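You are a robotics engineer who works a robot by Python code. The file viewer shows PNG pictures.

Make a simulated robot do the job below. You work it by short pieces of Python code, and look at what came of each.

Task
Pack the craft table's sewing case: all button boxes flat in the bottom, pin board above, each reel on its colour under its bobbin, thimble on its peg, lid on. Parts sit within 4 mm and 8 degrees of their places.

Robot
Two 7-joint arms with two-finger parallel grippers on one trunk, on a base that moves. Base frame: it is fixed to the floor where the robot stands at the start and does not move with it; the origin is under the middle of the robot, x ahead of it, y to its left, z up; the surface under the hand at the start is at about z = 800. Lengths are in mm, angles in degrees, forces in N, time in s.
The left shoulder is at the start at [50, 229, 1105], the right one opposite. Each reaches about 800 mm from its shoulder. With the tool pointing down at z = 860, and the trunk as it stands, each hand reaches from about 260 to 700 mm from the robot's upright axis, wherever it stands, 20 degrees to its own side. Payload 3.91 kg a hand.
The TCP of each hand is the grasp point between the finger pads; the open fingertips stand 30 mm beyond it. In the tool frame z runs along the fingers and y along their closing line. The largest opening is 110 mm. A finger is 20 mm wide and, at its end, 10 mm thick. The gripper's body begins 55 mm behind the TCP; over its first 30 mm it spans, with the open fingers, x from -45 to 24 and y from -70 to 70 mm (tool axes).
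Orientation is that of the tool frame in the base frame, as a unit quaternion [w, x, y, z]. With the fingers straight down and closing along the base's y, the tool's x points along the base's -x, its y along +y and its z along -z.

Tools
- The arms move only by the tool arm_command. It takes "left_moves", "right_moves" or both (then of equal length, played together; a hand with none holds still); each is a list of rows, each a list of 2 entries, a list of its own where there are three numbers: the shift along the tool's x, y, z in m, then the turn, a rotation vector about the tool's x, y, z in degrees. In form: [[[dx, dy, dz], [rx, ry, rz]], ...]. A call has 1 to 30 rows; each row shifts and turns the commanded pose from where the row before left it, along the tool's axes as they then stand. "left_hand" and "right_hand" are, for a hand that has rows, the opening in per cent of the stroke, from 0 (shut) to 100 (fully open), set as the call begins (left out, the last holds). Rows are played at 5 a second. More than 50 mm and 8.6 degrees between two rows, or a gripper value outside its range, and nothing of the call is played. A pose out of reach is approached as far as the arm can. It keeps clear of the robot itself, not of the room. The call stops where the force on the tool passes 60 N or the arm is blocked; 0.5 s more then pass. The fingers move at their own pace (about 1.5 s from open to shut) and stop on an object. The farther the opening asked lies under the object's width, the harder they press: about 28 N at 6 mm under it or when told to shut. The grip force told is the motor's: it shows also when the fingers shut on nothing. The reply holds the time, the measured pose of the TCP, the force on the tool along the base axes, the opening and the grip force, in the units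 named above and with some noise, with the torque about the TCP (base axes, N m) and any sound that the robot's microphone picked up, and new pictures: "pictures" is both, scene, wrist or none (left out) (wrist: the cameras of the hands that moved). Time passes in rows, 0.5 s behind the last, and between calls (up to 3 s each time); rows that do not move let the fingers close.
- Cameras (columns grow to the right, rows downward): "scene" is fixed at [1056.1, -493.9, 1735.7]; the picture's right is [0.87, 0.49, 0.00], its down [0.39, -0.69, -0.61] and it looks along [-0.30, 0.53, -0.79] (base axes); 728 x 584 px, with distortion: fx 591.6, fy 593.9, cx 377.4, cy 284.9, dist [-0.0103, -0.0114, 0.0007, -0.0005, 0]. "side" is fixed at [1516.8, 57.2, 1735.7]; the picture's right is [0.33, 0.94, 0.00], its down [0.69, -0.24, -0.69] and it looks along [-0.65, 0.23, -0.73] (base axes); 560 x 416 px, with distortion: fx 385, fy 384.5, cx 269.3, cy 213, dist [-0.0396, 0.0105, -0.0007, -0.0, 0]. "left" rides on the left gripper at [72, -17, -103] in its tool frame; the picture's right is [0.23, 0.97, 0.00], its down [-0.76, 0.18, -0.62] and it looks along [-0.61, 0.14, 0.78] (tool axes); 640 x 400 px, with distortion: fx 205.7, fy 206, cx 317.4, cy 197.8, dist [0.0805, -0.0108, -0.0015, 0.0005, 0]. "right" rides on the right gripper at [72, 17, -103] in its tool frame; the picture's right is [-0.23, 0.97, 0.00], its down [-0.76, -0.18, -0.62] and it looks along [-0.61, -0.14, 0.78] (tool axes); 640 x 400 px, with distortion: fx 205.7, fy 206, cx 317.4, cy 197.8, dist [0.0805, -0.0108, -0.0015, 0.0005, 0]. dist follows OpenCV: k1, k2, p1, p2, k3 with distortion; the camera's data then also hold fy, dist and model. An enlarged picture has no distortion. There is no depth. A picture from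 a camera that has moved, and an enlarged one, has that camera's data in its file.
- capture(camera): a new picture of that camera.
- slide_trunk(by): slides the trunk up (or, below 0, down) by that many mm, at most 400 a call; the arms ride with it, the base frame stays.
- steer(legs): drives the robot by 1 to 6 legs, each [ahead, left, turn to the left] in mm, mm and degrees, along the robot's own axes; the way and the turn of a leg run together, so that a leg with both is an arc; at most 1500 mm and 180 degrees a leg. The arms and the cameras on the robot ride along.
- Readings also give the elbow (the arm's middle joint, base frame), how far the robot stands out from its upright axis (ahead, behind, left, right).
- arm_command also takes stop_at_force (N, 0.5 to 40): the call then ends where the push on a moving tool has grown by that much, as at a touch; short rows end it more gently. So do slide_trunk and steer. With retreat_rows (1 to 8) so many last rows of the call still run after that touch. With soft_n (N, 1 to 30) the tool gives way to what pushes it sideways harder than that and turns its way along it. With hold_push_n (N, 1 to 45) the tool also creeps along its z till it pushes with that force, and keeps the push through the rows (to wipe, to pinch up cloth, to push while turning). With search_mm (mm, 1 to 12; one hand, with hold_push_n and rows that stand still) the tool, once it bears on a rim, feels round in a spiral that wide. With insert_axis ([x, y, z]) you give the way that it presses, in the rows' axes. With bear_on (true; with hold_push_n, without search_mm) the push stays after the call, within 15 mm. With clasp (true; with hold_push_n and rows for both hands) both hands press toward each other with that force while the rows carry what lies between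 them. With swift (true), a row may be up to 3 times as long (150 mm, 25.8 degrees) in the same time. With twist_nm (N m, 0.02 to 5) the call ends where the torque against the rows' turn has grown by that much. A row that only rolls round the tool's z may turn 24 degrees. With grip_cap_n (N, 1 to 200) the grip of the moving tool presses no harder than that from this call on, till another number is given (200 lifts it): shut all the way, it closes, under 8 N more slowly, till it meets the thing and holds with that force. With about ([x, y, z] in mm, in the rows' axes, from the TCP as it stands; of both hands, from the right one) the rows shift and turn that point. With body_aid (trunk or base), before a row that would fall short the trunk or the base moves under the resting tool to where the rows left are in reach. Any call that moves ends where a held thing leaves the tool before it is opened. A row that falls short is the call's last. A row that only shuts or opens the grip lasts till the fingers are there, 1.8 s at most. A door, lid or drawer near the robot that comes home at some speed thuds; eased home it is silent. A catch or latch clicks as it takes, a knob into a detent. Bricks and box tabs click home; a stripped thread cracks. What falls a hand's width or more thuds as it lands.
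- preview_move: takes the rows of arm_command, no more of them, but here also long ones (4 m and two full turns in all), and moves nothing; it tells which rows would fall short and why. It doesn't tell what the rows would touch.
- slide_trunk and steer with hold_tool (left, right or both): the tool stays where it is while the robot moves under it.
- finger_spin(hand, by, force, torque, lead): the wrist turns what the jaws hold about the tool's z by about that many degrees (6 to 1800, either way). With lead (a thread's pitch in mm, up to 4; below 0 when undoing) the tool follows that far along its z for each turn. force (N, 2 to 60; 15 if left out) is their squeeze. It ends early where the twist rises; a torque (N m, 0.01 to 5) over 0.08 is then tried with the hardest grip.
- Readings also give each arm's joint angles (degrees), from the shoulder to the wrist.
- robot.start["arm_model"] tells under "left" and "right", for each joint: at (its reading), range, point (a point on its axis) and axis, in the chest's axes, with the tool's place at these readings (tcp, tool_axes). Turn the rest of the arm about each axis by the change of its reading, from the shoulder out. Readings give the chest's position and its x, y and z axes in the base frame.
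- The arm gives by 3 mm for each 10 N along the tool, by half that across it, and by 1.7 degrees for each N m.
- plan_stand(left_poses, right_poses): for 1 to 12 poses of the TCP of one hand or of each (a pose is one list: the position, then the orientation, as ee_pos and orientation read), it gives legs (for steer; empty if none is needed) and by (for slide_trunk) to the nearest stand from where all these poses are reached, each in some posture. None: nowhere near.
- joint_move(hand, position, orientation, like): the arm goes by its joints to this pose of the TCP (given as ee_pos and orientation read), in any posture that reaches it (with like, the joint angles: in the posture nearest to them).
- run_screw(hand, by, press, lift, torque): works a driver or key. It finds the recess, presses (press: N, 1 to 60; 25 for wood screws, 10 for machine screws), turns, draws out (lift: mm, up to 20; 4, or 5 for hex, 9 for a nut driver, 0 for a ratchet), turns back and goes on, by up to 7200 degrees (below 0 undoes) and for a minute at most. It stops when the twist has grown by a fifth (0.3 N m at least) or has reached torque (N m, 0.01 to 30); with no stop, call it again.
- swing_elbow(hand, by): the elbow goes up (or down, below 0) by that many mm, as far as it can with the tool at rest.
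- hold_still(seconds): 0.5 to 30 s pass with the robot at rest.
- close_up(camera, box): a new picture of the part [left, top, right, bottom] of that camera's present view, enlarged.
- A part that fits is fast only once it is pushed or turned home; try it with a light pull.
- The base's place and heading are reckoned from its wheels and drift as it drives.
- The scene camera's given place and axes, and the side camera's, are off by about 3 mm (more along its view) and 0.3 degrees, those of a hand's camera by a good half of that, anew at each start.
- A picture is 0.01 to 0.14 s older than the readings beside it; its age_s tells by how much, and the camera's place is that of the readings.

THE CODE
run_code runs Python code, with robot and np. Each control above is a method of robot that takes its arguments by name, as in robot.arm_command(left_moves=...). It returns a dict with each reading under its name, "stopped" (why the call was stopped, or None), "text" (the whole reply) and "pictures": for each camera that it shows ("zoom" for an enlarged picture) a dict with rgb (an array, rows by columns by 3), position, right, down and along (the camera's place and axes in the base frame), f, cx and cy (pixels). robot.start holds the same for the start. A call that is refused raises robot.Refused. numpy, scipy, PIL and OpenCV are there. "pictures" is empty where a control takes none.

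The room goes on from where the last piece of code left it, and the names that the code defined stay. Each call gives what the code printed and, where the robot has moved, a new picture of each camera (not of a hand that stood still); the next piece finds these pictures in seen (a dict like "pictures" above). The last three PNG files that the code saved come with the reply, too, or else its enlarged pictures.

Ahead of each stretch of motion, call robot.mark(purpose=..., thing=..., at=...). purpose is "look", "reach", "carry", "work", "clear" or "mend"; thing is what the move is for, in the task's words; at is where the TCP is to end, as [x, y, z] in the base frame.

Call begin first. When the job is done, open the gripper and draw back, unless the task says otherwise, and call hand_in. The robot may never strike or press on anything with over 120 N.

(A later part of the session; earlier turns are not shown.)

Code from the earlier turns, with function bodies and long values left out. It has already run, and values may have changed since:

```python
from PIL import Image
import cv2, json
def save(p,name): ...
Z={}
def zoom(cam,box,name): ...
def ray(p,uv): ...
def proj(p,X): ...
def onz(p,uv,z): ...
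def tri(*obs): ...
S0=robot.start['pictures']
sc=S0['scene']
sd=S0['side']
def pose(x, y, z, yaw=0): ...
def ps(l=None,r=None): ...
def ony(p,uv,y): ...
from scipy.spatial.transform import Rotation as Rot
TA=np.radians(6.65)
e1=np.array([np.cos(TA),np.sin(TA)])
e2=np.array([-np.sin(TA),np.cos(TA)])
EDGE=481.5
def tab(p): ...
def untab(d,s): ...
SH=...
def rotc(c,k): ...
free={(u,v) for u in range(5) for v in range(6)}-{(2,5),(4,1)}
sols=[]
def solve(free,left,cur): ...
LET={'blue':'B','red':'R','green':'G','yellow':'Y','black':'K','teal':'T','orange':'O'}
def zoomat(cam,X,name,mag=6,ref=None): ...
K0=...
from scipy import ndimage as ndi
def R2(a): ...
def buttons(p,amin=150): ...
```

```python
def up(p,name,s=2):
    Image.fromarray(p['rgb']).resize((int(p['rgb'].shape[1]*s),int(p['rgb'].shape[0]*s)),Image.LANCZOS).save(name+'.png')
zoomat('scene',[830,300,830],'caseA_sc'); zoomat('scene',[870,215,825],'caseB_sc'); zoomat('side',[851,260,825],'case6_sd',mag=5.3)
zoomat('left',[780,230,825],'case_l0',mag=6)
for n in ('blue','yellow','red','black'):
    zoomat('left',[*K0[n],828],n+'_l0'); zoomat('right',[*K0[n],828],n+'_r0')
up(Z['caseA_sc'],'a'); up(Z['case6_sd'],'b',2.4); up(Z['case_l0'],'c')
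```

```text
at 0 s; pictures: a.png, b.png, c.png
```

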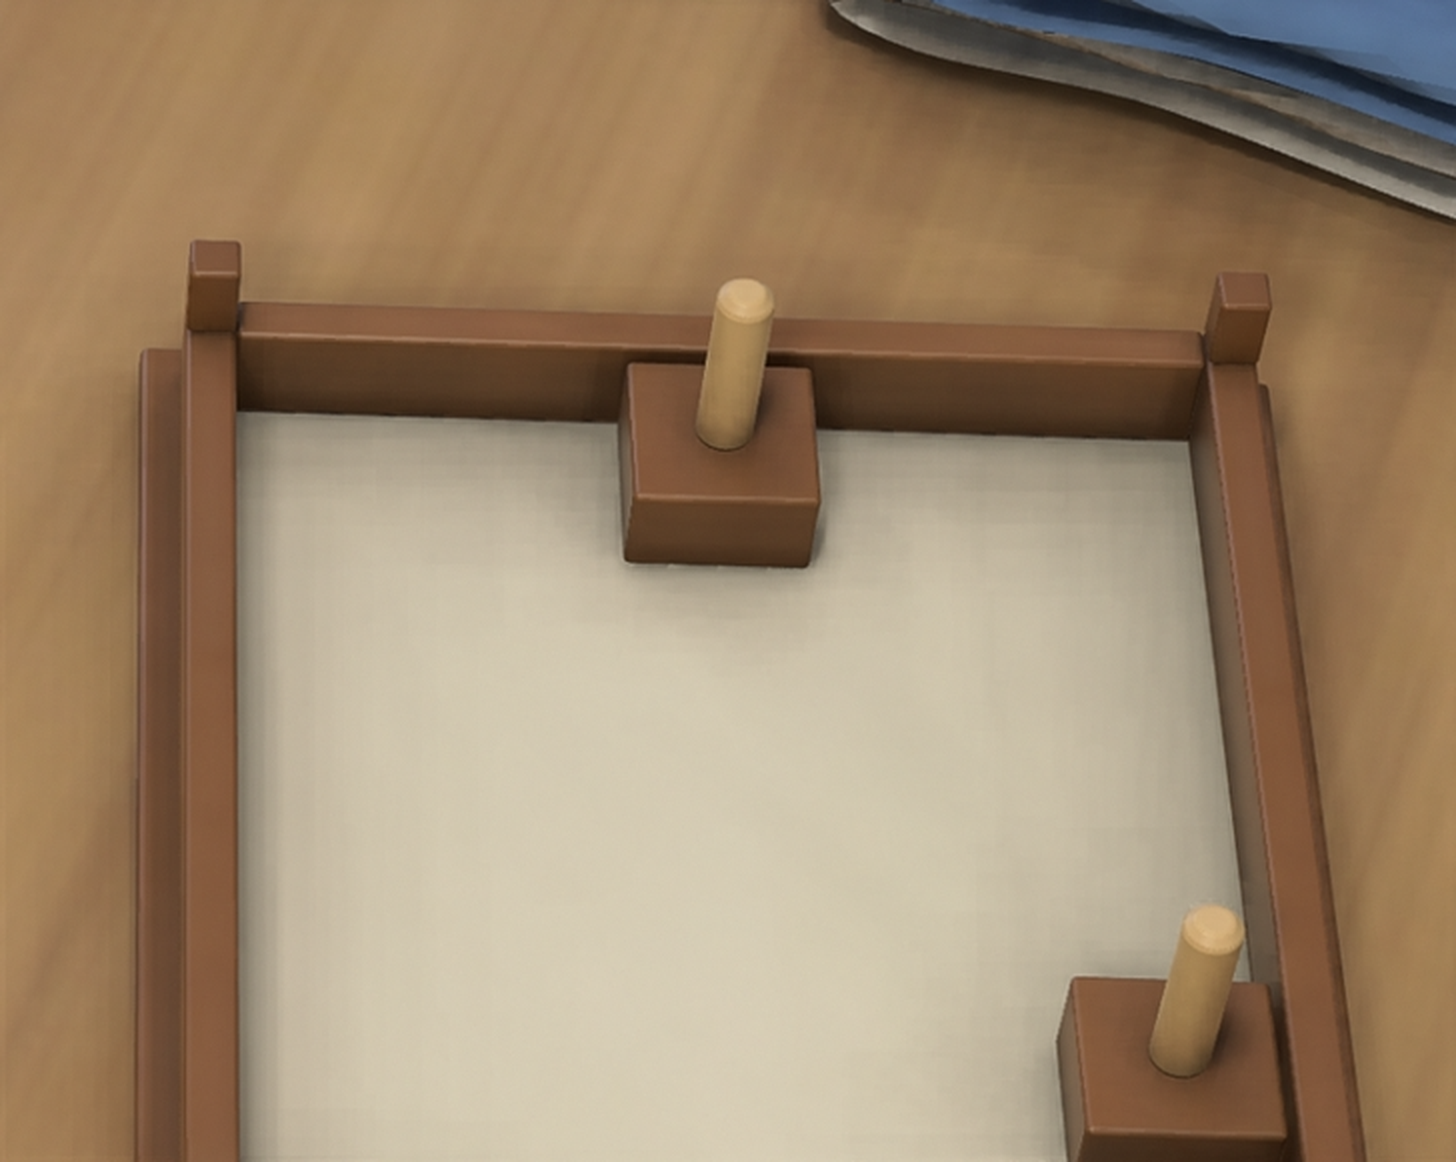

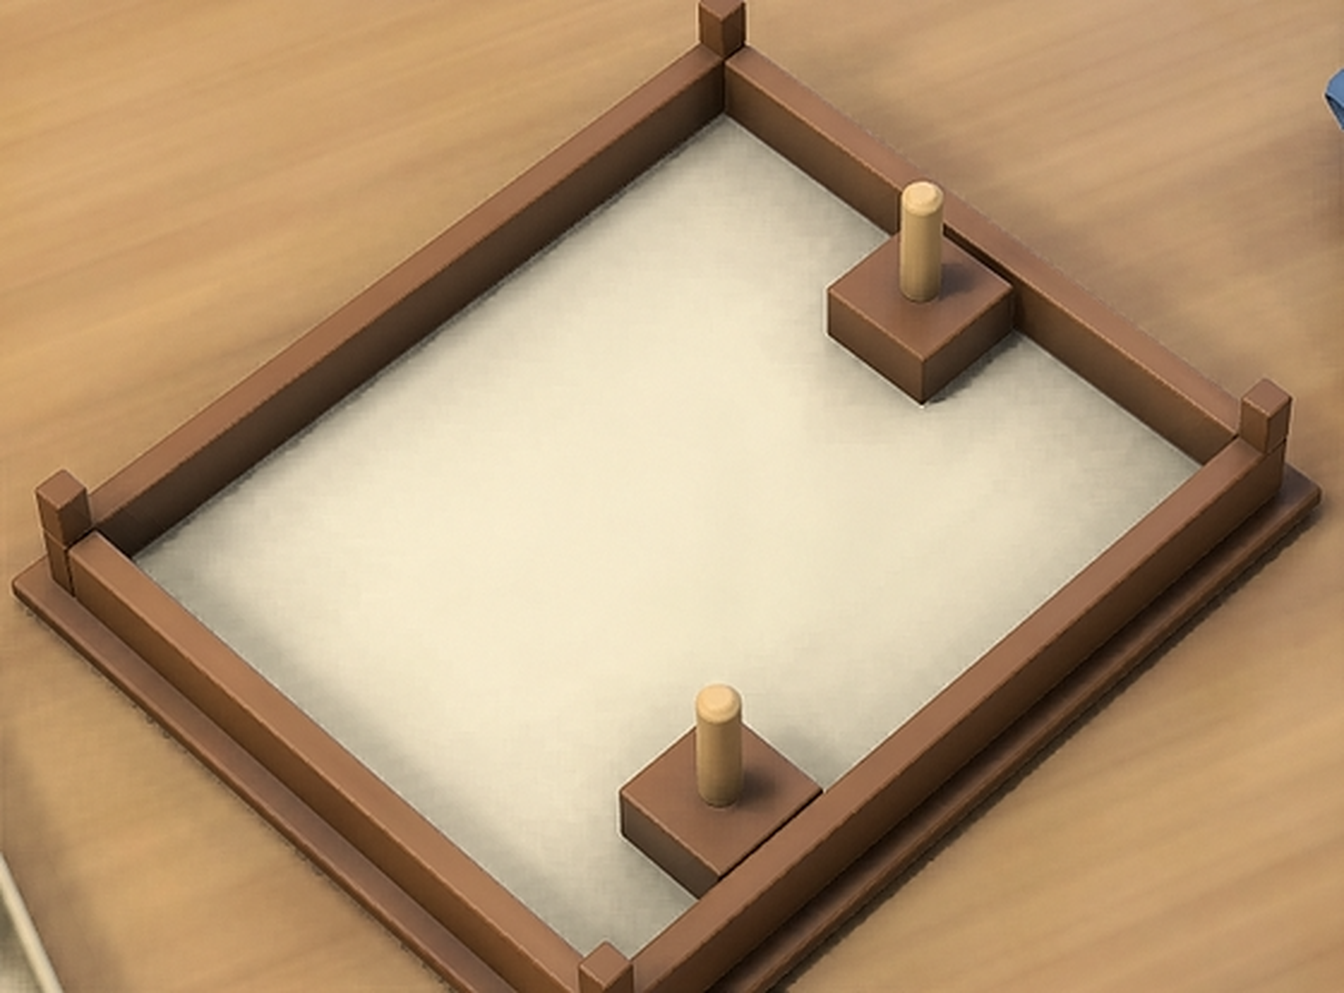

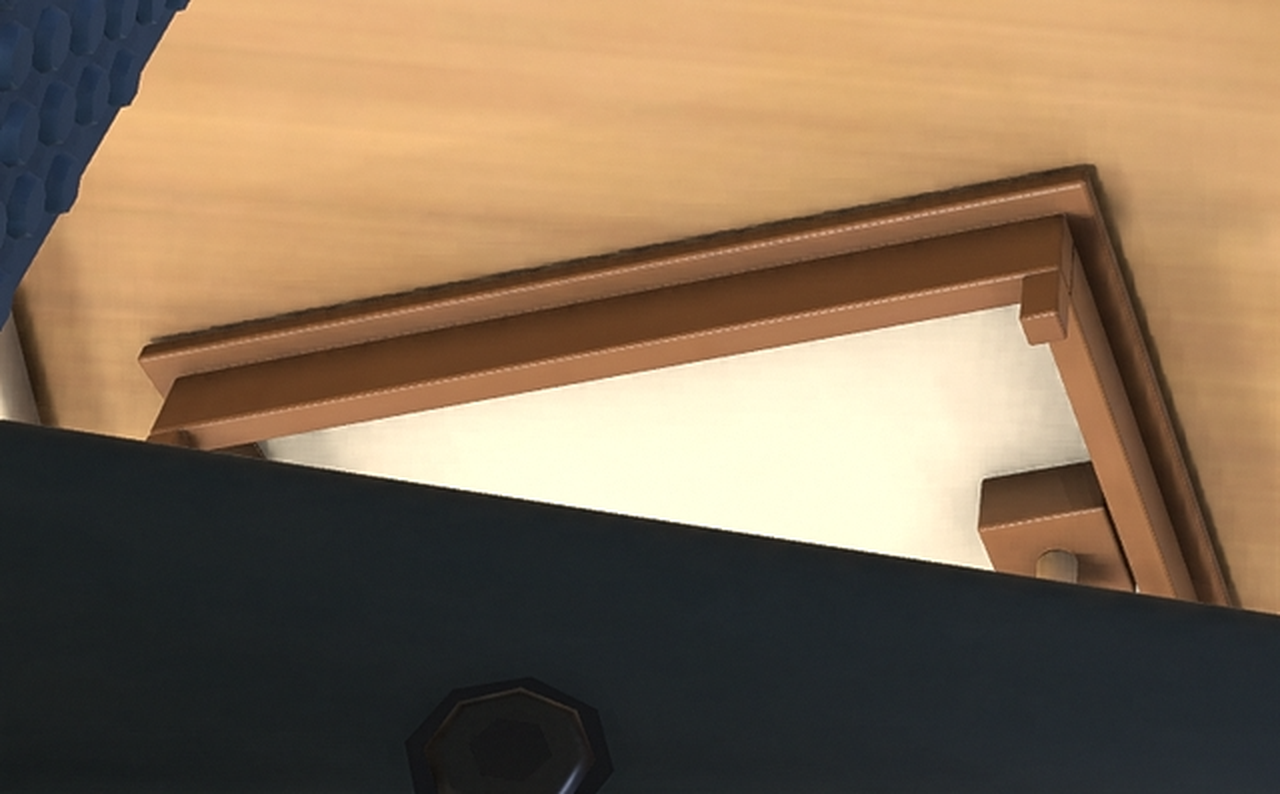

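```python
src=r'''
V={};PR={}
def par(n,v,s):
    V[n]=float(v);PR[n]=(float(v),float(s))
def rv(a): return cv2.Rodrigues(np.radians(np.array(a,float)))[0]
for c,(sp,sa,sr) in {'scene':(3,5,.3),'side':(3,5,.3),'left':(1.7,2.5,.2),'right':(1.7,2.5,.2)}.items():
    for i,k in enumerate(['x','y','z','a','b','c']): par(f'{c}.{k}',0,[sp,sp,sa,sr,sr,sr][i])
STAND={}
def newstand(name,piv,sp=10,sa=1.0,init=(0,0,0,0)):
    STAND[name]=np.array([piv[0],piv[1],0.])
    for k,s,i in zip('xyzt',(sp,sp,min(sp,1.0),sa),init): par(f'{name}.{k}',i,s)
def standT(name,V=V):
    R=rv([0,0,V[name+'.t']]);c=STAND[name]
    return R,c-R@c+np.array([V[name+'.x'],V[name+'.y'],V[name+'.z']])
PI={}
def reg(name,kind,stand=None,jit=None,tool=None):
    PI[name]=dict(kind=kind,stand=stand,jit=jit,tool=tool)
def camdeps(name):
    i=PI[name];d=[f"{i['kind']}.{k}" for k in 'xyzabc']
    if i['stand']: d+=[f"{i['stand']}.{k}" for k in 'xyzt']
    if i['jit']: d+=[f"{i['jit']}.{k}" for k in 'xyzabc']
    return d
def cam(name,V=V):
    p=Z[name];i=PI[name];k=i['kind']
    A=np.stack([p['right'],p['down'],p['along']],1).astype(float);u,_,vt=np.linalg.svd(A);A=u@vt
    o=np.array(p['position'],float)+A@np.array([V[k+'.x'],V[k+'.y'],V[k+'.z']])
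    A=A@rv([V[k+'.a'],V[k+'.b'],V[k+'.c']])
    if i['jit']:
        j=i['jit'];Rj=rv([V[j+'.a'],V[j+'.b'],V[j+'.c']]);c=i['tool'][0]
        o=Rj@(o-c)+c+np.array([V[j+'.x'],V[j+'.y'],V[j+'.z']]);A=Rj@A
    if i['stand']:
        R,t=standT(i['stand'],V);o=R@o+t;A=R@A
    q={kk:p[kk] for kk in ('f','cx','cy','fy','dist') if kk in p};q.update(position=o,right=A[:,0],down=A[:,1],along=A[:,2]);return q
class G:
    def __init__(s): s.P=[];s.T=[];s.tag=[];s.box=[];s.cyl=[];s.pts=[]
    def seg(s,a,b,n,tag='',m=.12):
        a=np.array(a,float);b=np.array(b,float);t=np.linspace(m,1-m,n)[:,None]
        s.P.append(a+(b-a)*t);s.T.append(np.repeat(((b-a)/np.linalg.norm(b-a))[None],n,0));s.tag+=[tag]*n
    def rect(s,cx,cy,a,b,z,n,tag='',m=.12):
        c=[(cx-a,cy-b,z),(cx+a,cy-b,z),(cx+a,cy+b,z),(cx-a,cy+b,z)]
        for i in range(4): s.seg(c[i],c[(i+1)%4],n,tag,m)
    def circ(s,cx,cy,r,z,n,tag=''):
        t=np.arange(n)*2*np.pi/n
        s.P.append(np.stack([cx+r*np.cos(t),cy+r*np.sin(t),z+0*t],1));s.T.append(np.stack([-np.sin(t),np.cos(t),0*t],1));s.tag+=[tag]*n
    def sil(s,cx,cy,r,z0,z1,eye,n,tag=''):
        d=np.array([eye[0]-cx,eye[1]-cy]);L=max(np.linalg.norm(d),r*1.01);a0=np.arctan2(d[1],d[0]);da=np.arccos(r/L)
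        for a in (a0+da,a0-da): s.seg((cx+r*np.cos(a),cy+r*np.sin(a),z0),(cx+r*np.cos(a),cy+r*np.sin(a),z1),n,tag,.15)
    def done(s):
        s.P=np.concatenate(s.P);s.T=np.concatenate(s.T);s.tag=np.array(s.tag);return s
OB={}
def newobj(name,geom,dims,x,y,z,t,sp=20,st=10,sz=None,tilt=0,zpar=None):
    OB[name]=dict(geom=geom,dims=list(dims),zpar=zpar or name+'.z',tilt=tilt>0)
    par(name+'.x',x,sp);par(name+'.y',y,sp);par(name+'.t',t,st)
    if zpar is None: par(name+'.z',z,sz or sp)
    if tilt: par(name+'.a',0,tilt);par(name+'.b',0,tilt)
def objdeps(n):
    o=OB[n];return [n+'.x',n+'.y',n+'.t',o['zpar']]+([n+'.a',n+'.b'] if o['tilt'] else [])+o['dims']
def objT(n,V=V):
    o=OB[n];R=rv([0,0,V[n+'.t']])
    if o['tilt']: R=rv([V[n+'.a'],V[n+'.b'],0])@R
    return R,np.array([V[n+'.x'],V[n+'.y'],V[o['zpar']]])
def world(n,eye,V=V):
    R,t=objT(n,V);g=OB[n]['geom'](V,R.T@(eye-t));return g,R,t
def hit(g,R,t,eye,X,eps=.6):
    o=R.T@(eye-t);Xl=(X-t)@R;D=Xl-o;L=np.linalg.norm(D,axis=1);D=D/L[:,None];D[np.abs(D)<1e-9]=1e-9;out=np.zeros(len(X),bool)
    for lo,hi in g.box:
        lo=np.array(lo)+.25;hi=np.array(hi)-.25;t1=(lo-o)/D;t2=(hi-o)/D
        a=np.minimum(t1,t2).max(1);b=np.maximum(t1,t2).min(1);out|=(a<b)&(a<L-eps)&(b>0)
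    for cx,cy,r,z0,z1 in g.cyl:
        r=r-.25;oc=o[:2]-[cx,cy];A=(D[:,:2]**2).sum(1);B=D[:,:2]@oc;C=oc@oc-r*r;q=B*B-A*C;ok=q>0;q=np.sqrt(np.abs(q))
        ta=(z0+.25-o[2])/D[:,2];tb=(z1-.25-o[2])/D[:,2]
        a=np.maximum((-B-q)/A,np.minimum(ta,tb));b=np.minimum((-B+q)/A,np.maximum(ta,tb));out|=ok&(a<b)&(a<L-eps)&(b>0)
    return out
def gripG(gap):
    g=G();h=gap/2
    for s in (1,-1):
        for x0,x1,th,z0,z1 in ((-11,11,12,0,31),(-13,13,18,-25,0),(-16,16,26,-56,-25)):
            g.box.append(((x0,min(s*(h-.5),s*(h+th)),z0),(x1,max(s*(h-.5),s*(h+th)),z1)))
    g.box.append(((-48,-75,-90),(27,75,-53)));g.box.append(((-55,-60,-200),(45,60,-90)))
    return g
def toolT(name):
    i=PI[name];pos,R,gap,st=i['tool'];Rs,ts=standT(st);return Rs@R,Rs@pos+ts,gap
def visible(name,X,occ,q=None):
    q=q or cam(name);eye=q['position'];bad=np.zeros(len(X),bool)
    for m in occ:
        g,R,t=world(m,eye);bad|=hit(g,R,t,eye,X)
    if PI[name]['tool'] is not None:
        R,t,gap=toolT(name);bad|=hit(gripG(gap),R,t,eye,X)
        if PI[name]['kind'] not in ('left','right'):
            g=G();g.box.append(((30,-45,-135),(100,20,-80)));bad|=hit(g,R,t,eye,X)
    H,W=Z[name]['rgb'].shape[:2];uv=proj(q,X)
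    return ~bad&(uv[:,0]>5)&(uv[:,0]<W-6)&(uv[:,1]>5)&(uv[:,1]<H-6)&((X-eye)@q['along']>20)
OBS={}
def match(name,n,rad_mm=2.0,occ=(),tags=None,thr=3.0,sig=.25):
    q=cam(name);g,R,t=world(n,q['position']);X=g.P@R.T+t;T=g.T@R.T
    ok=visible(name,X,set(occ)|{n},q)
    if tags is not None: ok&=np.isin(g.tag,tags)
    idx=np.where(ok)[0];OBS.pop((name,n,'e'),None)
    if len(idx)==0: return 0
    uv=proj(q,X[idx]);tg=proj(q,X[idx]+T[idx]*.5)-uv;tl=np.linalg.norm(tg,axis=1);tg/=tl[:,None];nr=np.stack([-tg[:,1],tg[:,0]],1)
    ppm=q['f']/((X[idx]-q['position'])@q['along'])
    im=cv2.GaussianBlur(Z[name]['rgb'].astype(np.float32),(0,0),.8);keep=[];tar=[]
    for j in range(len(idx)):
        if tl[j]<.12*ppm[j]: continue
        r=max(rad_mm*ppm[j],2.0);s=np.arange(-r-1,r+1.01,.5);w=np.linspace(-1,1,5)*min(max(.6*ppm[j],1.5),4)
        pts=(uv[j]+s[:,None,None]*nr[j]+w[None,:,None]*tg[j]).astype(np.float32)
        pr=cv2.remap(im,pts[...,0],pts[...,1],cv2.INTER_LINEAR,borderMode=cv2.BORDER_REPLICATE).mean(1)
        gr=np.linalg.norm(pr[4:]-pr[:-4],axis=1)/2;ss=s[2:-2];sc_=gr*np.exp(-.5*(ss/r)**2)
        pk=[k for k in range(1,len(gr)-1) if gr[k]>=gr[k-1] and gr[k]>gr[k+1] and gr[k]>thr]
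        if not pk: continue
        k=max(pk,key=lambda k:sc_[k]);d=.5*(gr[k-1]-gr[k+1])/(gr[k-1]-2*gr[k]+gr[k+1])
        keep.append(j);tar.append(uv[j]+nr[j]*(ss[k]+.5*d))
    if not keep: return 0
    keep=np.array(keep)
    OBS[(name,n,'e')]=dict(idx=idx[keep],uv=np.array(tar),nr=nr[keep],s=np.maximum(sig*ppm[keep],.7),ppm=ppm[keep]);return len(keep)
def matchpts(name,n,det,rad_mm=8,sig=.3):
    q=cam(name);g,R,t=world(n,q['position']);OBS.pop((name,n,'p'),None)
    if not len(det) or not len(g.pts): return 0
    X=np.array(g.pts)@R.T+t;uv=proj(q,X);ppm=q['f']/((X-q['position'])@q['along']);I=[];U=[]
    for i in range(len(X)):
        d=np.linalg.norm(det-uv[i],axis=1);k=d.argmin()
        if d[k]<rad_mm*ppm[i]: I.append(i);U.append(det[k])
    if I: OBS[(name,n,'p')]=dict(idx=np.array(I),uv=np.array(U),s=np.maximum(sig*ppm[I],.6)*.25,ppm=ppm[I])
    return len(I)
def resid(key,V=V):
    name,n,k=key;o=OBS[key];q=cam(name,V);g,R,t=world(n,q['position'],V)
    if k=='e': return ((proj(q,g.P[o['idx']]@R.T+t)-o['uv'])*o['nr']).sum(1)/o['s']
    return ((proj(q,np.array(g.pts)[o['idx']]@R.T+t)-o['uv'])/o['s'][:,None]).ravel()
COV={}
def fit(free=None,keys=None,it=3):
    keys=[k for k in (keys if keys is not None else OBS) if k in OBS]
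    deps={k:list(dict.fromkeys(camdeps(k[0])+objdeps(k[1]))) for k in keys}
    names=sorted({d for k in keys for d in deps[k] if PR[d][1]>1e-4 and (free is None or free(d))});ix={n:i for i,n in enumerate(names)}
    keys=[k for k in keys if any(d in ix for d in deps[k])]
    for _ in range(it):
        Js=[]
        for k in keys:
            r=resid(k);ds=[d for d in deps[k] if d in ix];J=np.zeros((len(r),len(ds)))
            for j,d in enumerate(ds):
                V[d]+=1e-3;J[:,j]=(resid(k)-r)/1e-3;V[d]-=1e-3
            Js.append((r,J,np.array([ix[d] for d in ds])))
        dx=np.zeros(len(names));ps_=np.array([PR[n][1] for n in names]);pr=np.array([V[n]-PR[n][0] for n in names])
        for inner in range(6):
            H=np.diag(1/ps_**2);b=-pr/ps_**2
            for r,J,I in Js:
                w=1/(1+((r+J@dx[I])/(1.5 if inner>1 else 4))**2);H[np.ix_(I,I)]+=J.T@(J*w[:,None]);b[I]-=J.T@(w*r)
            dx=np.linalg.solve(H,b)
        for n in names: V[n]+=dx[ix[n]]
    C=np.linalg.inv(H)
    for n in names: COV[n]=np.sqrt(C[ix[n],ix[n]])
def show(pref): print(' '.join(f'{k}={V[k]:.2f}({COV.get(k,0):.2f})' for k in V if any(k.startswith(p) for p in ([pref] if isinstance(pref,str) else pref))))
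def rms(keys):
    out=[]
    for k in keys:
        if k in OBS:
            o=OBS[k];r=resid(k)*(o['s']/o['ppm'] if k[2]=='e' else np.repeat(o['s']/o['ppm'],2));out.append(f'{k[0]}/{k[1]}/{k[2]}:{len(r)}:{np.median(np.abs(r)):.2f}')
    print(' '.join(out))
def overlay(name,objs,fn=None,s=2,occ=()):
    q=cam(name);im=cv2.resize(Z[name]['rgb'],None,fx=s,fy=s,interpolation=cv2.INTER_CUBIC).copy()
    for n in objs:
        g,R,t=world(n,q['position']);X=g.P@R.T+t;ok=visible(name,X,set(objs)|set(occ),q)
        for u in proj(q,X[ok]): cv2.circle(im,tuple(np.round((u+.5)*s-.5).astype(int).tolist()),2,(0,255,255),-1)
        if (name,n,'e') in OBS:
            for u in OBS[(name,n,'e')]['uv']: cv2.circle(im,tuple(np.round((u+.5)*s-.5).astype(int).tolist()),1,(255,0,255),-1)
    if fn: Image.fromarray(im).save(fn+'.png')
    return im
'''
open('fw.py','w').write(src); exec(src)
par('pitch',33.7,1);par('gap',1.2,1);par('bh',18,3);par('kr',6.5,1);par('kh',32,3);par('zt',809,4);par('btn',.8,.5)
KN={'blue':(0,0),'red':(0,0),'green':(0,0),'yellow':(.5,1),'black':(.5,.5),'teal':(0,0),'orange':(0,0)}
def outline(cells):
    cs=set(cells);E={}
    for x,y in cs:
        if (x,y-1) not in cs: E[(x-.5,y-.5)]=(x+.5,y-.5)
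        if (x+1,y) not in cs: E[(x+.5,y-.5)]=(x+.5,y+.5)
        if (x,y+1) not in cs: E[(x+.5,y+.5)]=(x-.5,y+.5)
        if (x-1,y) not in cs: E[(x-.5,y+.5)]=(x-.5,y-.5)
    p=next(iter(E));L=[p]
    while E[L[-1]]!=p: L.append(E[L[-1]])
    L=np.array(L);out=[]
    for i in range(len(L)):
        a=L[i]-L[i-1];b=L[(i+1)%len(L)]-L[i]
        if abs(a@b)<.5: out.append((L[i],np.array([-a[1],a[0]])+np.array([-b[1],b[0]])))
    return np.array([o[0] for o in out]),np.array([o[1] for o in out])
OUT={n:outline(SH[n]) for n in SH}
def boxgeom(n):
    C,N=OUT[n];kn=np.array(KN[n]);cs=set(SH[n]);nn=[int(round(np.linalg.norm(C[(i+1)%len(C)]-C[i])*5)) for i in range(len(C))]
    def f(V,eye):
        g=G();p=V['pitch'];e=V['gap'];h=V['bh'];Q=(C-kn)*p+N*e
        for i in range(len(Q)):
            a,b=Q[i],Q[(i+1)%len(Q)];g.seg((*a,h),(*b,h),nn[i],'top',.6/nn[i]);g.seg((*a,.3),(*b,.3),nn[i],'bot',.6/nn[i])
        g.sil(0,0,V['kr'],h,V['kh']-1,eye,4,'knob');g.circ(0,0,V['kr'],h,12,'knob');g.circ(0,0,V['kr']-.5,V['kh']-.5,12,'ktop')
        for x,y in cs:
            c=(np.array([x,y])-kn)*p;hh=p/2-e
            g.box.append(((c[0]-hh,c[1]-hh,0),(c[0]+hh,c[1]+hh,h)))
            if (x+1,y) in cs: g.box.append(((c[0],c[1]-hh,0),(c[0]+p,c[1]+hh,h)))
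            if (x,y+1) in cs: g.box.append(((c[0]-hh,c[1],0),(c[0]+hh,c[1]+p,h)))
            if np.linalg.norm(c)>5: g.pts.append((c[0],c[1],h+V['btn']))
        g.cyl.append((0,0,V['kr'],h,V['kh']));return g.done()
    return f
BD=['pitch','gap','bh','kr','kh','btn']; BG={n:boxgeom(n) for n in SH}
I0={'blue':(658.7,-52,52),'red':(758.1,-77.9,25.5),'green':(877.5,-4.4,-16.2),'yellow':(673.6,-202,36.2),'black':(776.4,-195.5,-.4),'teal':(849.2,-196,98),'orange':(925.1,-144.5,43.8)}
for n,(x,y,t) in I0.items(): newobj(n,BG[n],BD,x,y,0,t,zpar='zt')
newstand('s0',(0,0),1e-5,1e-5)
def qR(q): return Rot.from_quat([q[1],q[2],q[3],q[0]]).as_matrix()
def toolof(r,h,st): return (np.array(r[h+'_ee_pos'],float),qR(r[h+'_orientation']),r[h+'_finger_gap'],st)
for k in Z:
    if k.endswith('_sc') or k in('tr1','tr2','tr3'): reg(k,'scene')
    elif k.endswith('_sd') or k in('trs1','trs2'): reg(k,'side')
    elif k.endswith('_l0'): reg(k,'left','s0',tool=toolof(robot.start,'left','s0'))
    elif k.endswith('_r0'): reg(k,'right','s0',tool=toolof(robot.start,'right','s0'))
pics0=[k for k in PI if k.split('_')[0] in SH]
DET={k:buttons(Z[k]) for k in pics0}
for k in pics0:
    n=k.split('_')[0]; print(k,matchpts(k,n,DET[k]),end='; ')
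fit(); show(['scene','side','left','right','pitch','zt']); rms(list(OBS))
```

```text
blue_sc 3; blue_sd 3; yellow_sc 4; yellow_sd 3; red_sc 4; red_sd 4; green_sc 4; green_sd 4; orange_sc 2; orange_sd 2; black_sc 4; black_sd 4; teal_sc 2; teal_sd 2; blue_l0 1; blue_r0 0; yellow_l0 4; yellow_r0 0; red_l0 2; red_r0 3; black_l0 3; black_r0 0; scene.x=-0.06(1.78) scene.y=0.08(1.67) scene.z=-3.68(2.67) scene.a=0.17(0.06) scene.b=-0.20(0.07) scene.c=0.43(0.08) side.x=0.98(1.95) side.y=-0.78(1.78) side.z=0.37(2.98) side.a=-0.00(0.04) side.b=-0.04(0.07) side.c=0.03(0.08) left.x=-1.30(1.38) left.y=0.49(1.30) left.z=-0.50(1.54) left.a=0.15(0.04) left.b=0.02(0.07) left.c=0.23(0.08) right.x=0.95(1.34) right.y=-0.64(1.33) right.z=0.30(1.47) right.a=-0.01(0.14) right.b=0.12(0.13) right.c=-0.19(0.10) pitch=34.07(0.09) zt=806.59(2.65)
blue_sc/blue/p:6:0.02 blue_sd/blue/p:6:0.02 yellow_sc/yellow/p:8:0.01 yellow_sd/yellow/p:6:0.01 red_sc/red/p:8:0.02 red_sd/red/p:8:0.02 green_sc/green/p:8:0.02 green_sd/green/p:8:0.01 orange_sc/orange/p:4:0.02 orange_sd/orange/p:4:0.04 black_sc/black/p:8:0.01 black_sd/black/p:8:0.02 teal_sc/teal/p:4:0.02 teal_sd/teal/p:4:0.01 blue_l0/blue/p:2:0.03 yellow_l0/yellow/p:8:0.01 red_l0/red/p:4:0.01 red_r0/red/p:6:0.01 black_l0/black/p:6:0.01
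at 0 s; pictures: none, as the robot has not moved
```

```python
par('pitch',34,.15)
for k,v,s in [('ca',86.3,2),('cb',103.3,2),('cw',8,1),('czf',8,2),('czw',28,3),('czb',26,3),('czp',44,3),('czd',60,3),('cpa',101.5,2),('cpb',118.5,2),('czpl',6,2),('cbl',15.8,1),('cdr',4.5,1)]: par(k,v,s)
CD=['pitch','ca','cb','cw','czf','czw','czb','czp','czd','cpa','cpb','czpl','cbl','cdr']
def casegeom(V,eye):
    g=G();a,b,w=V['ca'],V['cb'],V['cw'];p=V['pitch']
    g.rect(0,0,a,b,V['czf'],22,'floor',.03);g.rect(0,0,a,b,V['czw'],22,'win',.03);g.rect(0,0,a+w,b+w,V['czw'],22,'wout',.07);g.rect(0,0,a+w,b+w,V['czpl'],16,'wbase',.05)
    g.rect(0,0,V['cpa'],V['cpb'],V['czpl'],16,'plate',.04);g.rect(0,0,V['cpa'],V['cpb'],0.2,16,'pbot',.04)
    g.box.append(((-V['cpa'],-V['cpb'],0),(V['cpa'],V['cpb'],V['czpl'])))
    for s in(1,-1):
        g.box.append(((min(s*a,s*(a+w)),-b-w,0),(max(s*a,s*(a+w)),b+w,V['czw'])));g.box.append(((-a-w,min(s*b,s*(b+w)),0),(a+w,max(s*b,s*(b+w)),V['czw'])))
        for t in(1,-1):
            cx,cy=s*(a+w/2),t*(b+w/2);g.rect(cx,cy,w/2,w/2,V['czp'],2,'post',.3);g.box.append(((cx-w/2,cy-w/2,0),(cx+w/2,cy+w/2,V['czp'])))
    for u,v in((0,2.5),(2,-1.5)):
        cx,cy,h=u*p,v*p,V['cbl'];g.rect(cx,cy,h,h,V['czb'],5,'block');g.rect(cx,cy,h,h,V['czf'],5,'blockb');g.box.append(((cx-h,cy-h,0),(cx+h,cy+h,V['czb'])))
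        g.sil(cx,cy,V['cdr'],V['czb'],V['czd']-2,eye,7,'dowel');g.circ(cx,cy,V['cdr'],V['czb'],10,'dowel');g.circ(cx,cy,V['cdr']-1.3,V['czd'],10,'dtop');g.cyl.append((cx,cy,V['cdr'],0,V['czd']-1))
    return g.done()
par('ztab',800,3)
newobj('case',casegeom,CD,851,260,0,26.4,zpar='ztab')
def triC(*obs): return tri(*[(cam(n),uv) for n,uv in obs])
PTS={}
for n,a,b in [('dowelA',(348,92),(354,95)),('dowelB',(524,328),(291,251)),('post FL',(148,76),(292,36)),('post FR',(534,88),(461,158)),('post NR',(582,459),(255,333)),('post NL',(149,444),(86,187)),
  ('plate NR',(595,532),(260,379)),('plate NL',(118,514),(72,216)),('floor FL',(158,136),(293,70)),('blockA top',(304,168),(324,130)),('wall FL',(157,107),(293,52))]:
    PTS[n],e=triC(('case_sc',a),('case_sd',b));print(n,PTS[n],e)
c=np.mean([PTS[k] for k in PTS if k.startswith('post')],0);print(c)
V['case.x'],V['case.y']=c[:2]
cp=['caseA_sc','caseB_sc','case6_sd','case_l0']
overlay('caseA_sc',['case'],'a');overlay('case6_sd',['case'],'b',s=2);overlay('yellow_sc',['yellow','black'],'c',s=1.5)
```

```text
dowelA [810.2 337.7 859.9] [0.1 0.1]
dowelB [931.1 245.4 859.8] [0.2 0.2]
post FL [719.2 318.4 842.4] [0.5 0.5]
post FR [880.8 398.1 841.7] [0.5 0.5]
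post NR [975.7 204.1 843.5] [0.2 0.2]
post NL [814.  124.6 843.2] [0.6 0.6]
plate NR [989.8 201.6 804.7] [0.9 0.9]
plate NL [808.4 110.8 805.9] [0.4 0.4]
floor FL [727.7 315.7 809.6] [0.5 0.5]
blockA top [802.7 316.7 821.4] [2.2 2.2]
wall FL [725.3 316.6 828.1] [0.9 0.9]
[847.4 261.3 842.7]
at 0 s; pictures: a.png, b.png, c.png
```

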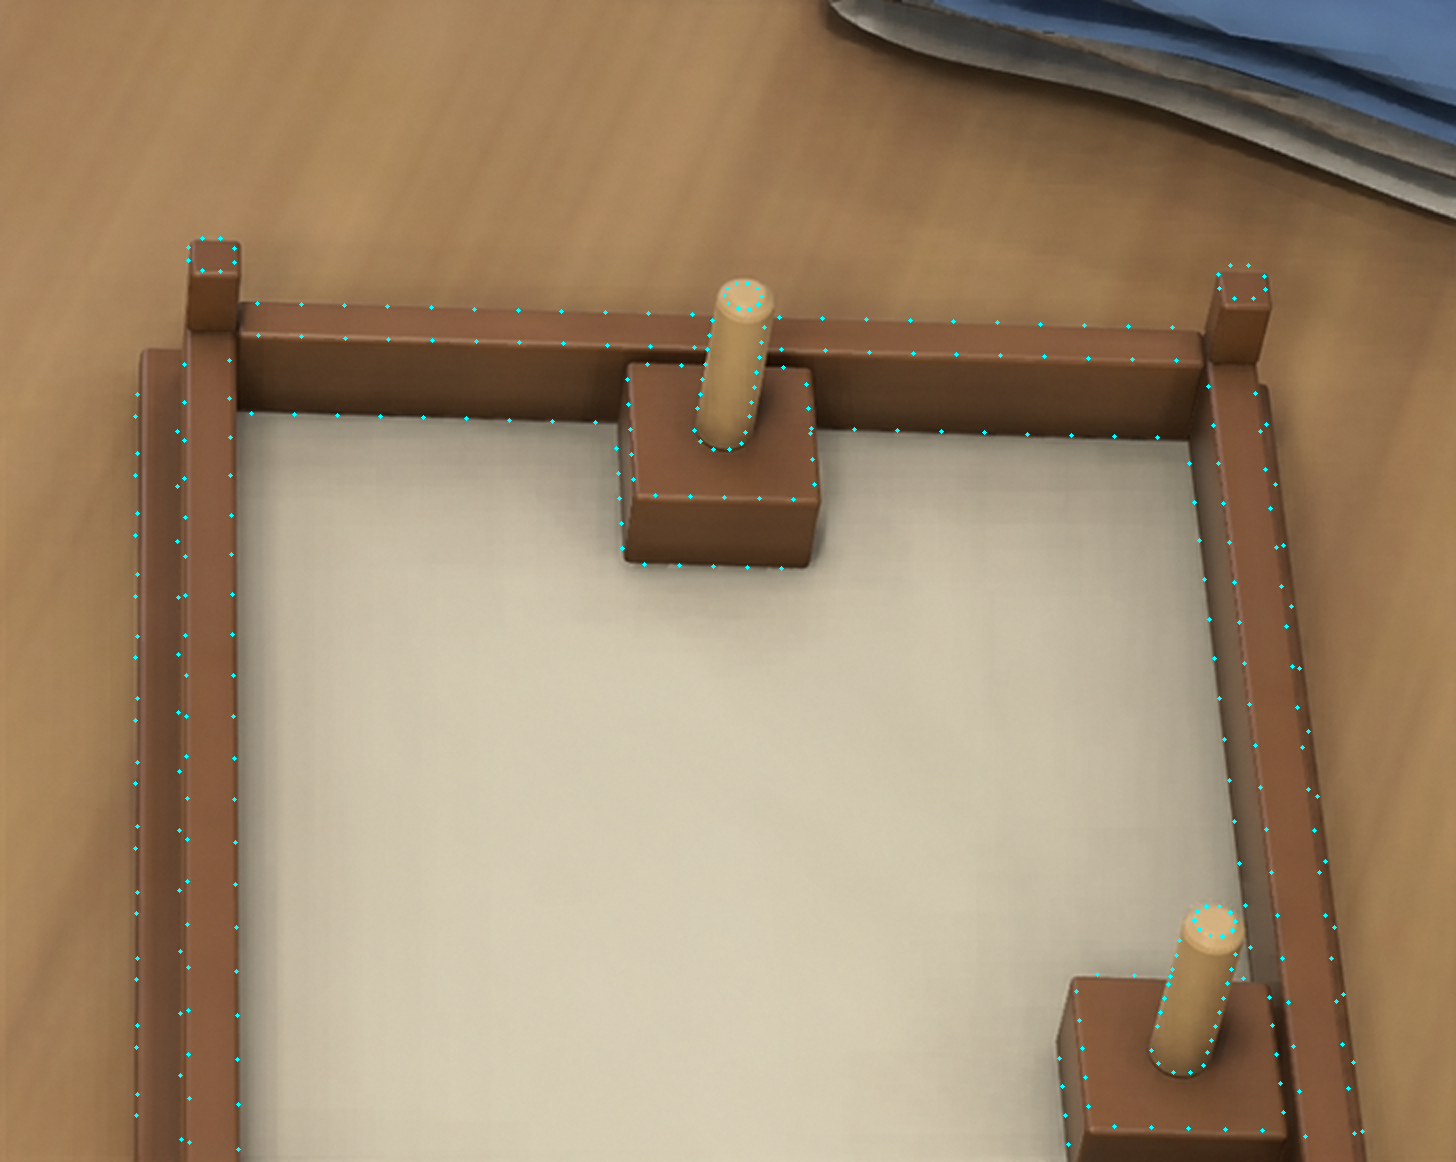

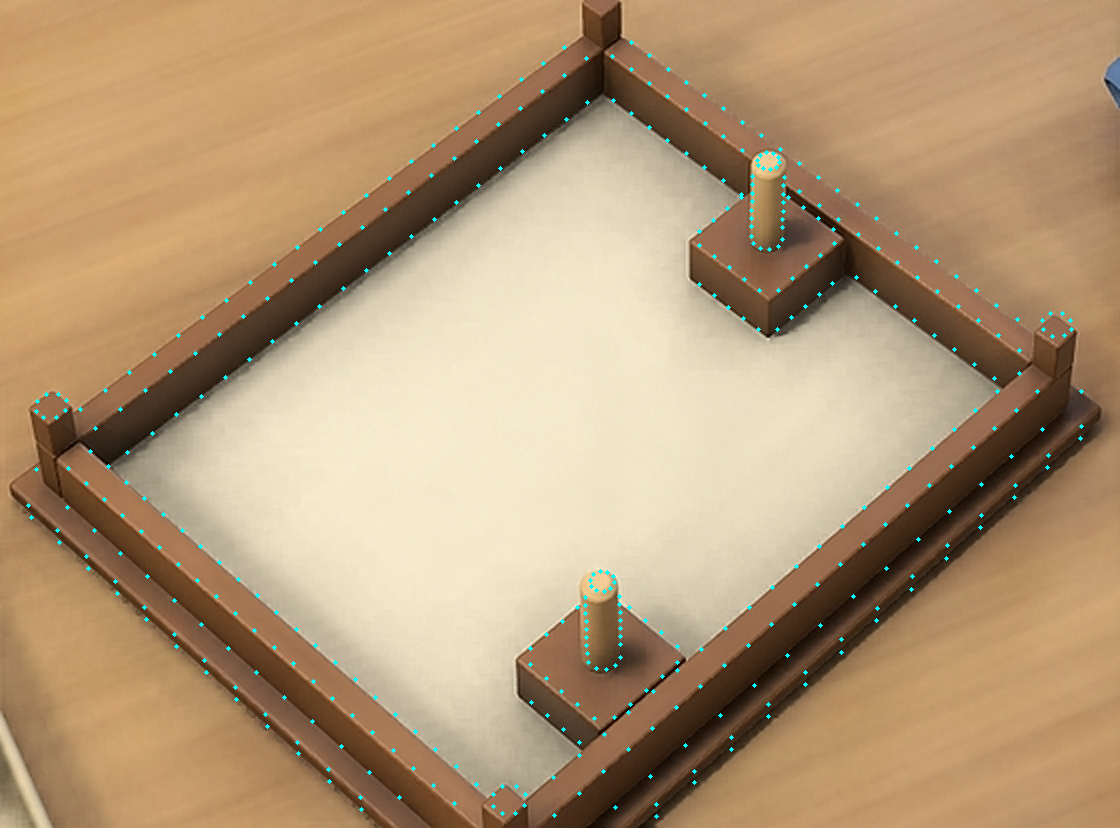

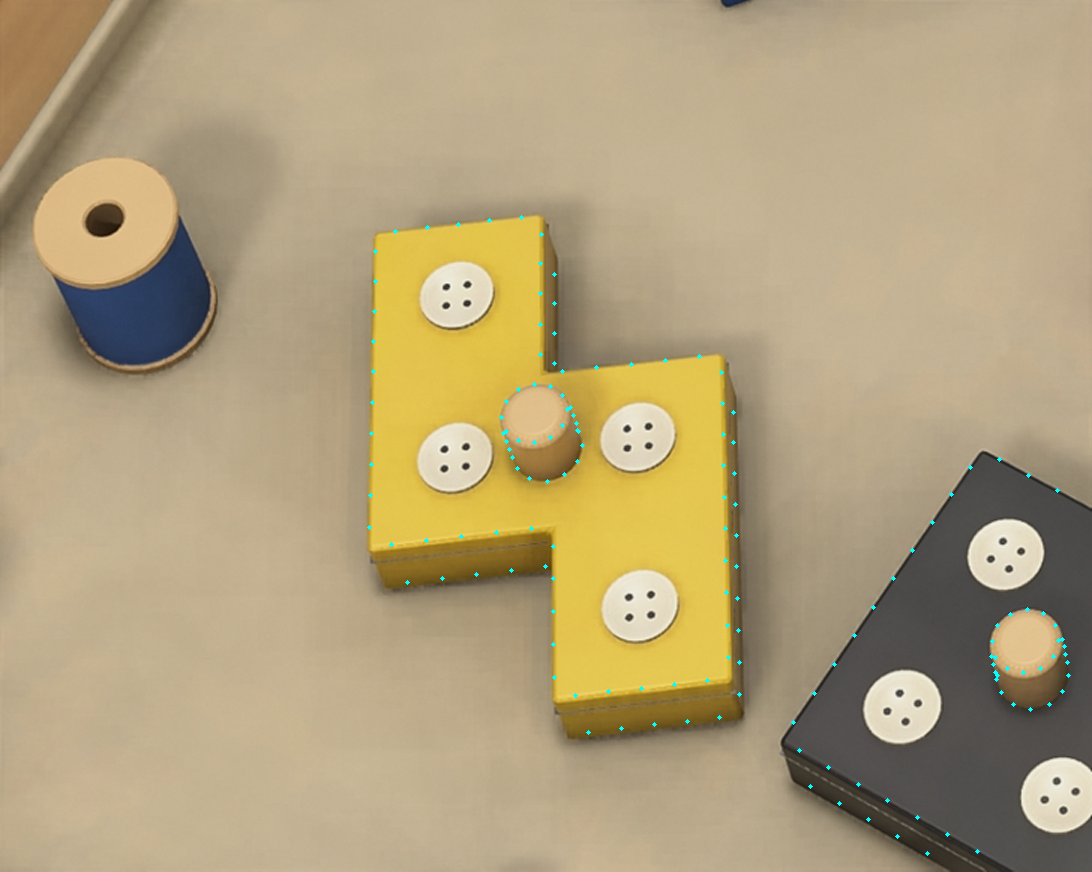

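```python
import time
t0=time.time()
for rad in (1.8,1.2):
    for k in cp: match(k,'case',rad)
    for k in pics0: match(k,k.split('_')[0],rad,occ=list(SH))
    fit(it=2)
print(time.time()-t0)
show(['scene','side','left']);show(BD+['zt']);show(CD[1:]+['case']);
for n in SH: show(n+'.')
rms([k for k in OBS if k[2]=='e'])
SM={'reel_yellow':((185,426),843),'reel_blue':((214,382),843),'reel_green':((392,471),843),'reel_purple':((428,488),843),'reel_red':((467,462),843),
    'bob_yellow':((267,306),817),'bob_green':((240,335),817),'bob_red':((393,340),817),'bob_purple':((312,482),817),'bob_blue':((388,509),817),'thimble':((255,463),826)}
Z['sc0']=sc;reg('sc0','scene');Z['sd0']=sd;reg('sd0','side')
SM0={n:onz(cam('sc0'),uv,z) for n,(uv,z) in SM.items()}
for n,X in SM0.items():
    print(n,X,tab(X))
    zoomat('scene',X,n+'_sc');reg(n+'_sc','scene');zoomat('side',X,n+'_sd');reg(n+'_sd','side')
def crop(name,X,half_mm,size=300):
    q=cam(name);u,v=proj(q,X)[0];h=half_mm*q['f']/((np.array(X)-q['position'])@q['along'])
    M=np.array([[size/2/h,0,size/2-u*size/2/h],[0,size/2/h,size/2-v*size/2/h]])
    return cv2.warpAffine(Z[name]['rgb'],M,(size,size),flags=cv2.INTER_CUBIC)
ns=['reel_green','reel_red','bob_blue','bob_purple','thimble']
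Image.fromarray(np.vstack([np.hstack([crop(n+c,SM0[n]-[0,0,14 if 'reel' in n else 4],32 if 'reel' in n else 20) for n in ns]) for c in('_sc','_sd')])).save('a.png')
zoomat('scene',[830,900,825],'board6_sc',mag=6);reg('board6_sc','scene');zoomat('side',[830,900,825],'board6_sd',mag=6);reg('board6_sd','side')
up(Z['board6_sc'],'b');up(Z['board6_sd'],'c')
```

```text
6.345691919326782
scene.x=-1.48(1.54) scene.y=-2.15(1.29) scene.z=-4.01(2.27) scene.a=-0.00(0.02) scene.b=-0.13(0.06) scene.c=0.42(0.07) side.x=1.98(1.77) side.y=-0.73(1.43) side.z=0.67(2.53) side.a=-0.05(0.02) side.b=-0.10(0.06) side.c=0.07(0.07) left.x=-1.36(1.23) left.y=0.93(1.15) left.z=-0.39(1.36) left.a=0.22(0.03) left.b=0.03(0.06) left.c=0.31(0.07)
pitch=34.08(0.07) gap=0.87(0.01) bh=17.60(0.06) kr=6.56(0.02) kh=32.51(0.09) zt=804.10(1.33) btn=1.19(0.03) ztab=799.46(1.34)
ca=85.89(0.18) cb=102.98(0.22) cw=8.43(0.03) czf=7.66(0.14) czw=27.23(0.14) czb=25.27(0.15) czp=42.33(0.17) czd=60.72(0.21) cpa=101.75(0.21) cpb=118.62(0.26) czpl=7.37(0.12) cbl=16.08(0.04) cdr=4.90(0.03) case.x=848.05(1.39) case.y=260.34(1.19) case.t=26.08(0.09)
blue.x=650.27(1.19) blue.y=-49.35(1.10) blue.t=51.58(0.10)
red.x=750.74(1.23) red.y=-76.30(1.14) red.t=25.14(0.09)
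green.x=871.98(1.33) green.y=-3.04(1.15) green.t=-16.57(0.09)
yellow.x=664.59(1.22) yellow.y=-201.18(1.21) yellow.t=35.77(0.09)
black.x=768.70(1.27) black.y=-195.24(1.23) black.t=-0.67(0.10)
teal.x=842.34(1.32) teal.y=-196.12(1.26) teal.t=97.73(0.10)
orange.x=919.28(1.39) orange.y=-144.76(1.26) orange.t=43.34(0.11)
caseA_sc/case/e:324:0.13 caseB_sc/case/e:330:0.14 case6_sd/case/e:410:0.12 case_l0/case/e:79:0.20 blue_sc/blue/e:100:0.19 blue_sd/blue/e:100:0.11 yellow_sc/yellow/e:101:0.17 yellow_sd/yellow/e:98:0.12 red_sc/red/e:115:0.15 red_sd/red/e:116:0.10 green_sc/green/e:116:0.11 green_sd/green/e:113:0.16 orange_sc/orange/e:87:0.14 orange_sd/orange/e:86:0.10 black_sc/black/e:87:0.11 black_sd/black/e:86:0.09 teal_sc/teal/e:87:0.14 teal_sd/teal/e:85:0.15 blue_l0/blue/e:86:0.17 blue_r0/blue/e:101:0.13 yellow_l0/yellow/e:98:0.20 yellow_r0/yellow/e:96:0.08 red_r0/red/e:13:0.06 black_l0/black/e:34:0.15 black_r0/black/e:10:0.26
reel_yellow [ 580.3 -293.1  843. ] [  61.  -358.4]
reel_blue [ 571.4 -206.9  843. ] [  62.1 -271.7]
reel_green [ 909.9 -196.7  843. ] [ 399.5 -300.7]
reel_purple [ 970.  -193.6  843. ] [ 459.6 -304.6]
reel_red [1005.6 -128.   843. ] [ 502.5 -243.6]
bob_yellow [543.9 -19.7 817. ] [ 56.4 -82.5]
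bob_green [538.3 -97.8 817. ] [  41.8 -159.5]
bob_red [792.4  28.6 817. ] [308.9 -63.3]
bob_purple [ 803.7 -264.   817. ] [ 286.2 -355.3]
bob_blue [ 928. -243.  817.] [ 412.1 -348.9]
thimble [ 710.3 -284.4  826. ] [ 191.1 -364.7]
at 0 s; pictures: a.png, b.png, c.png
```

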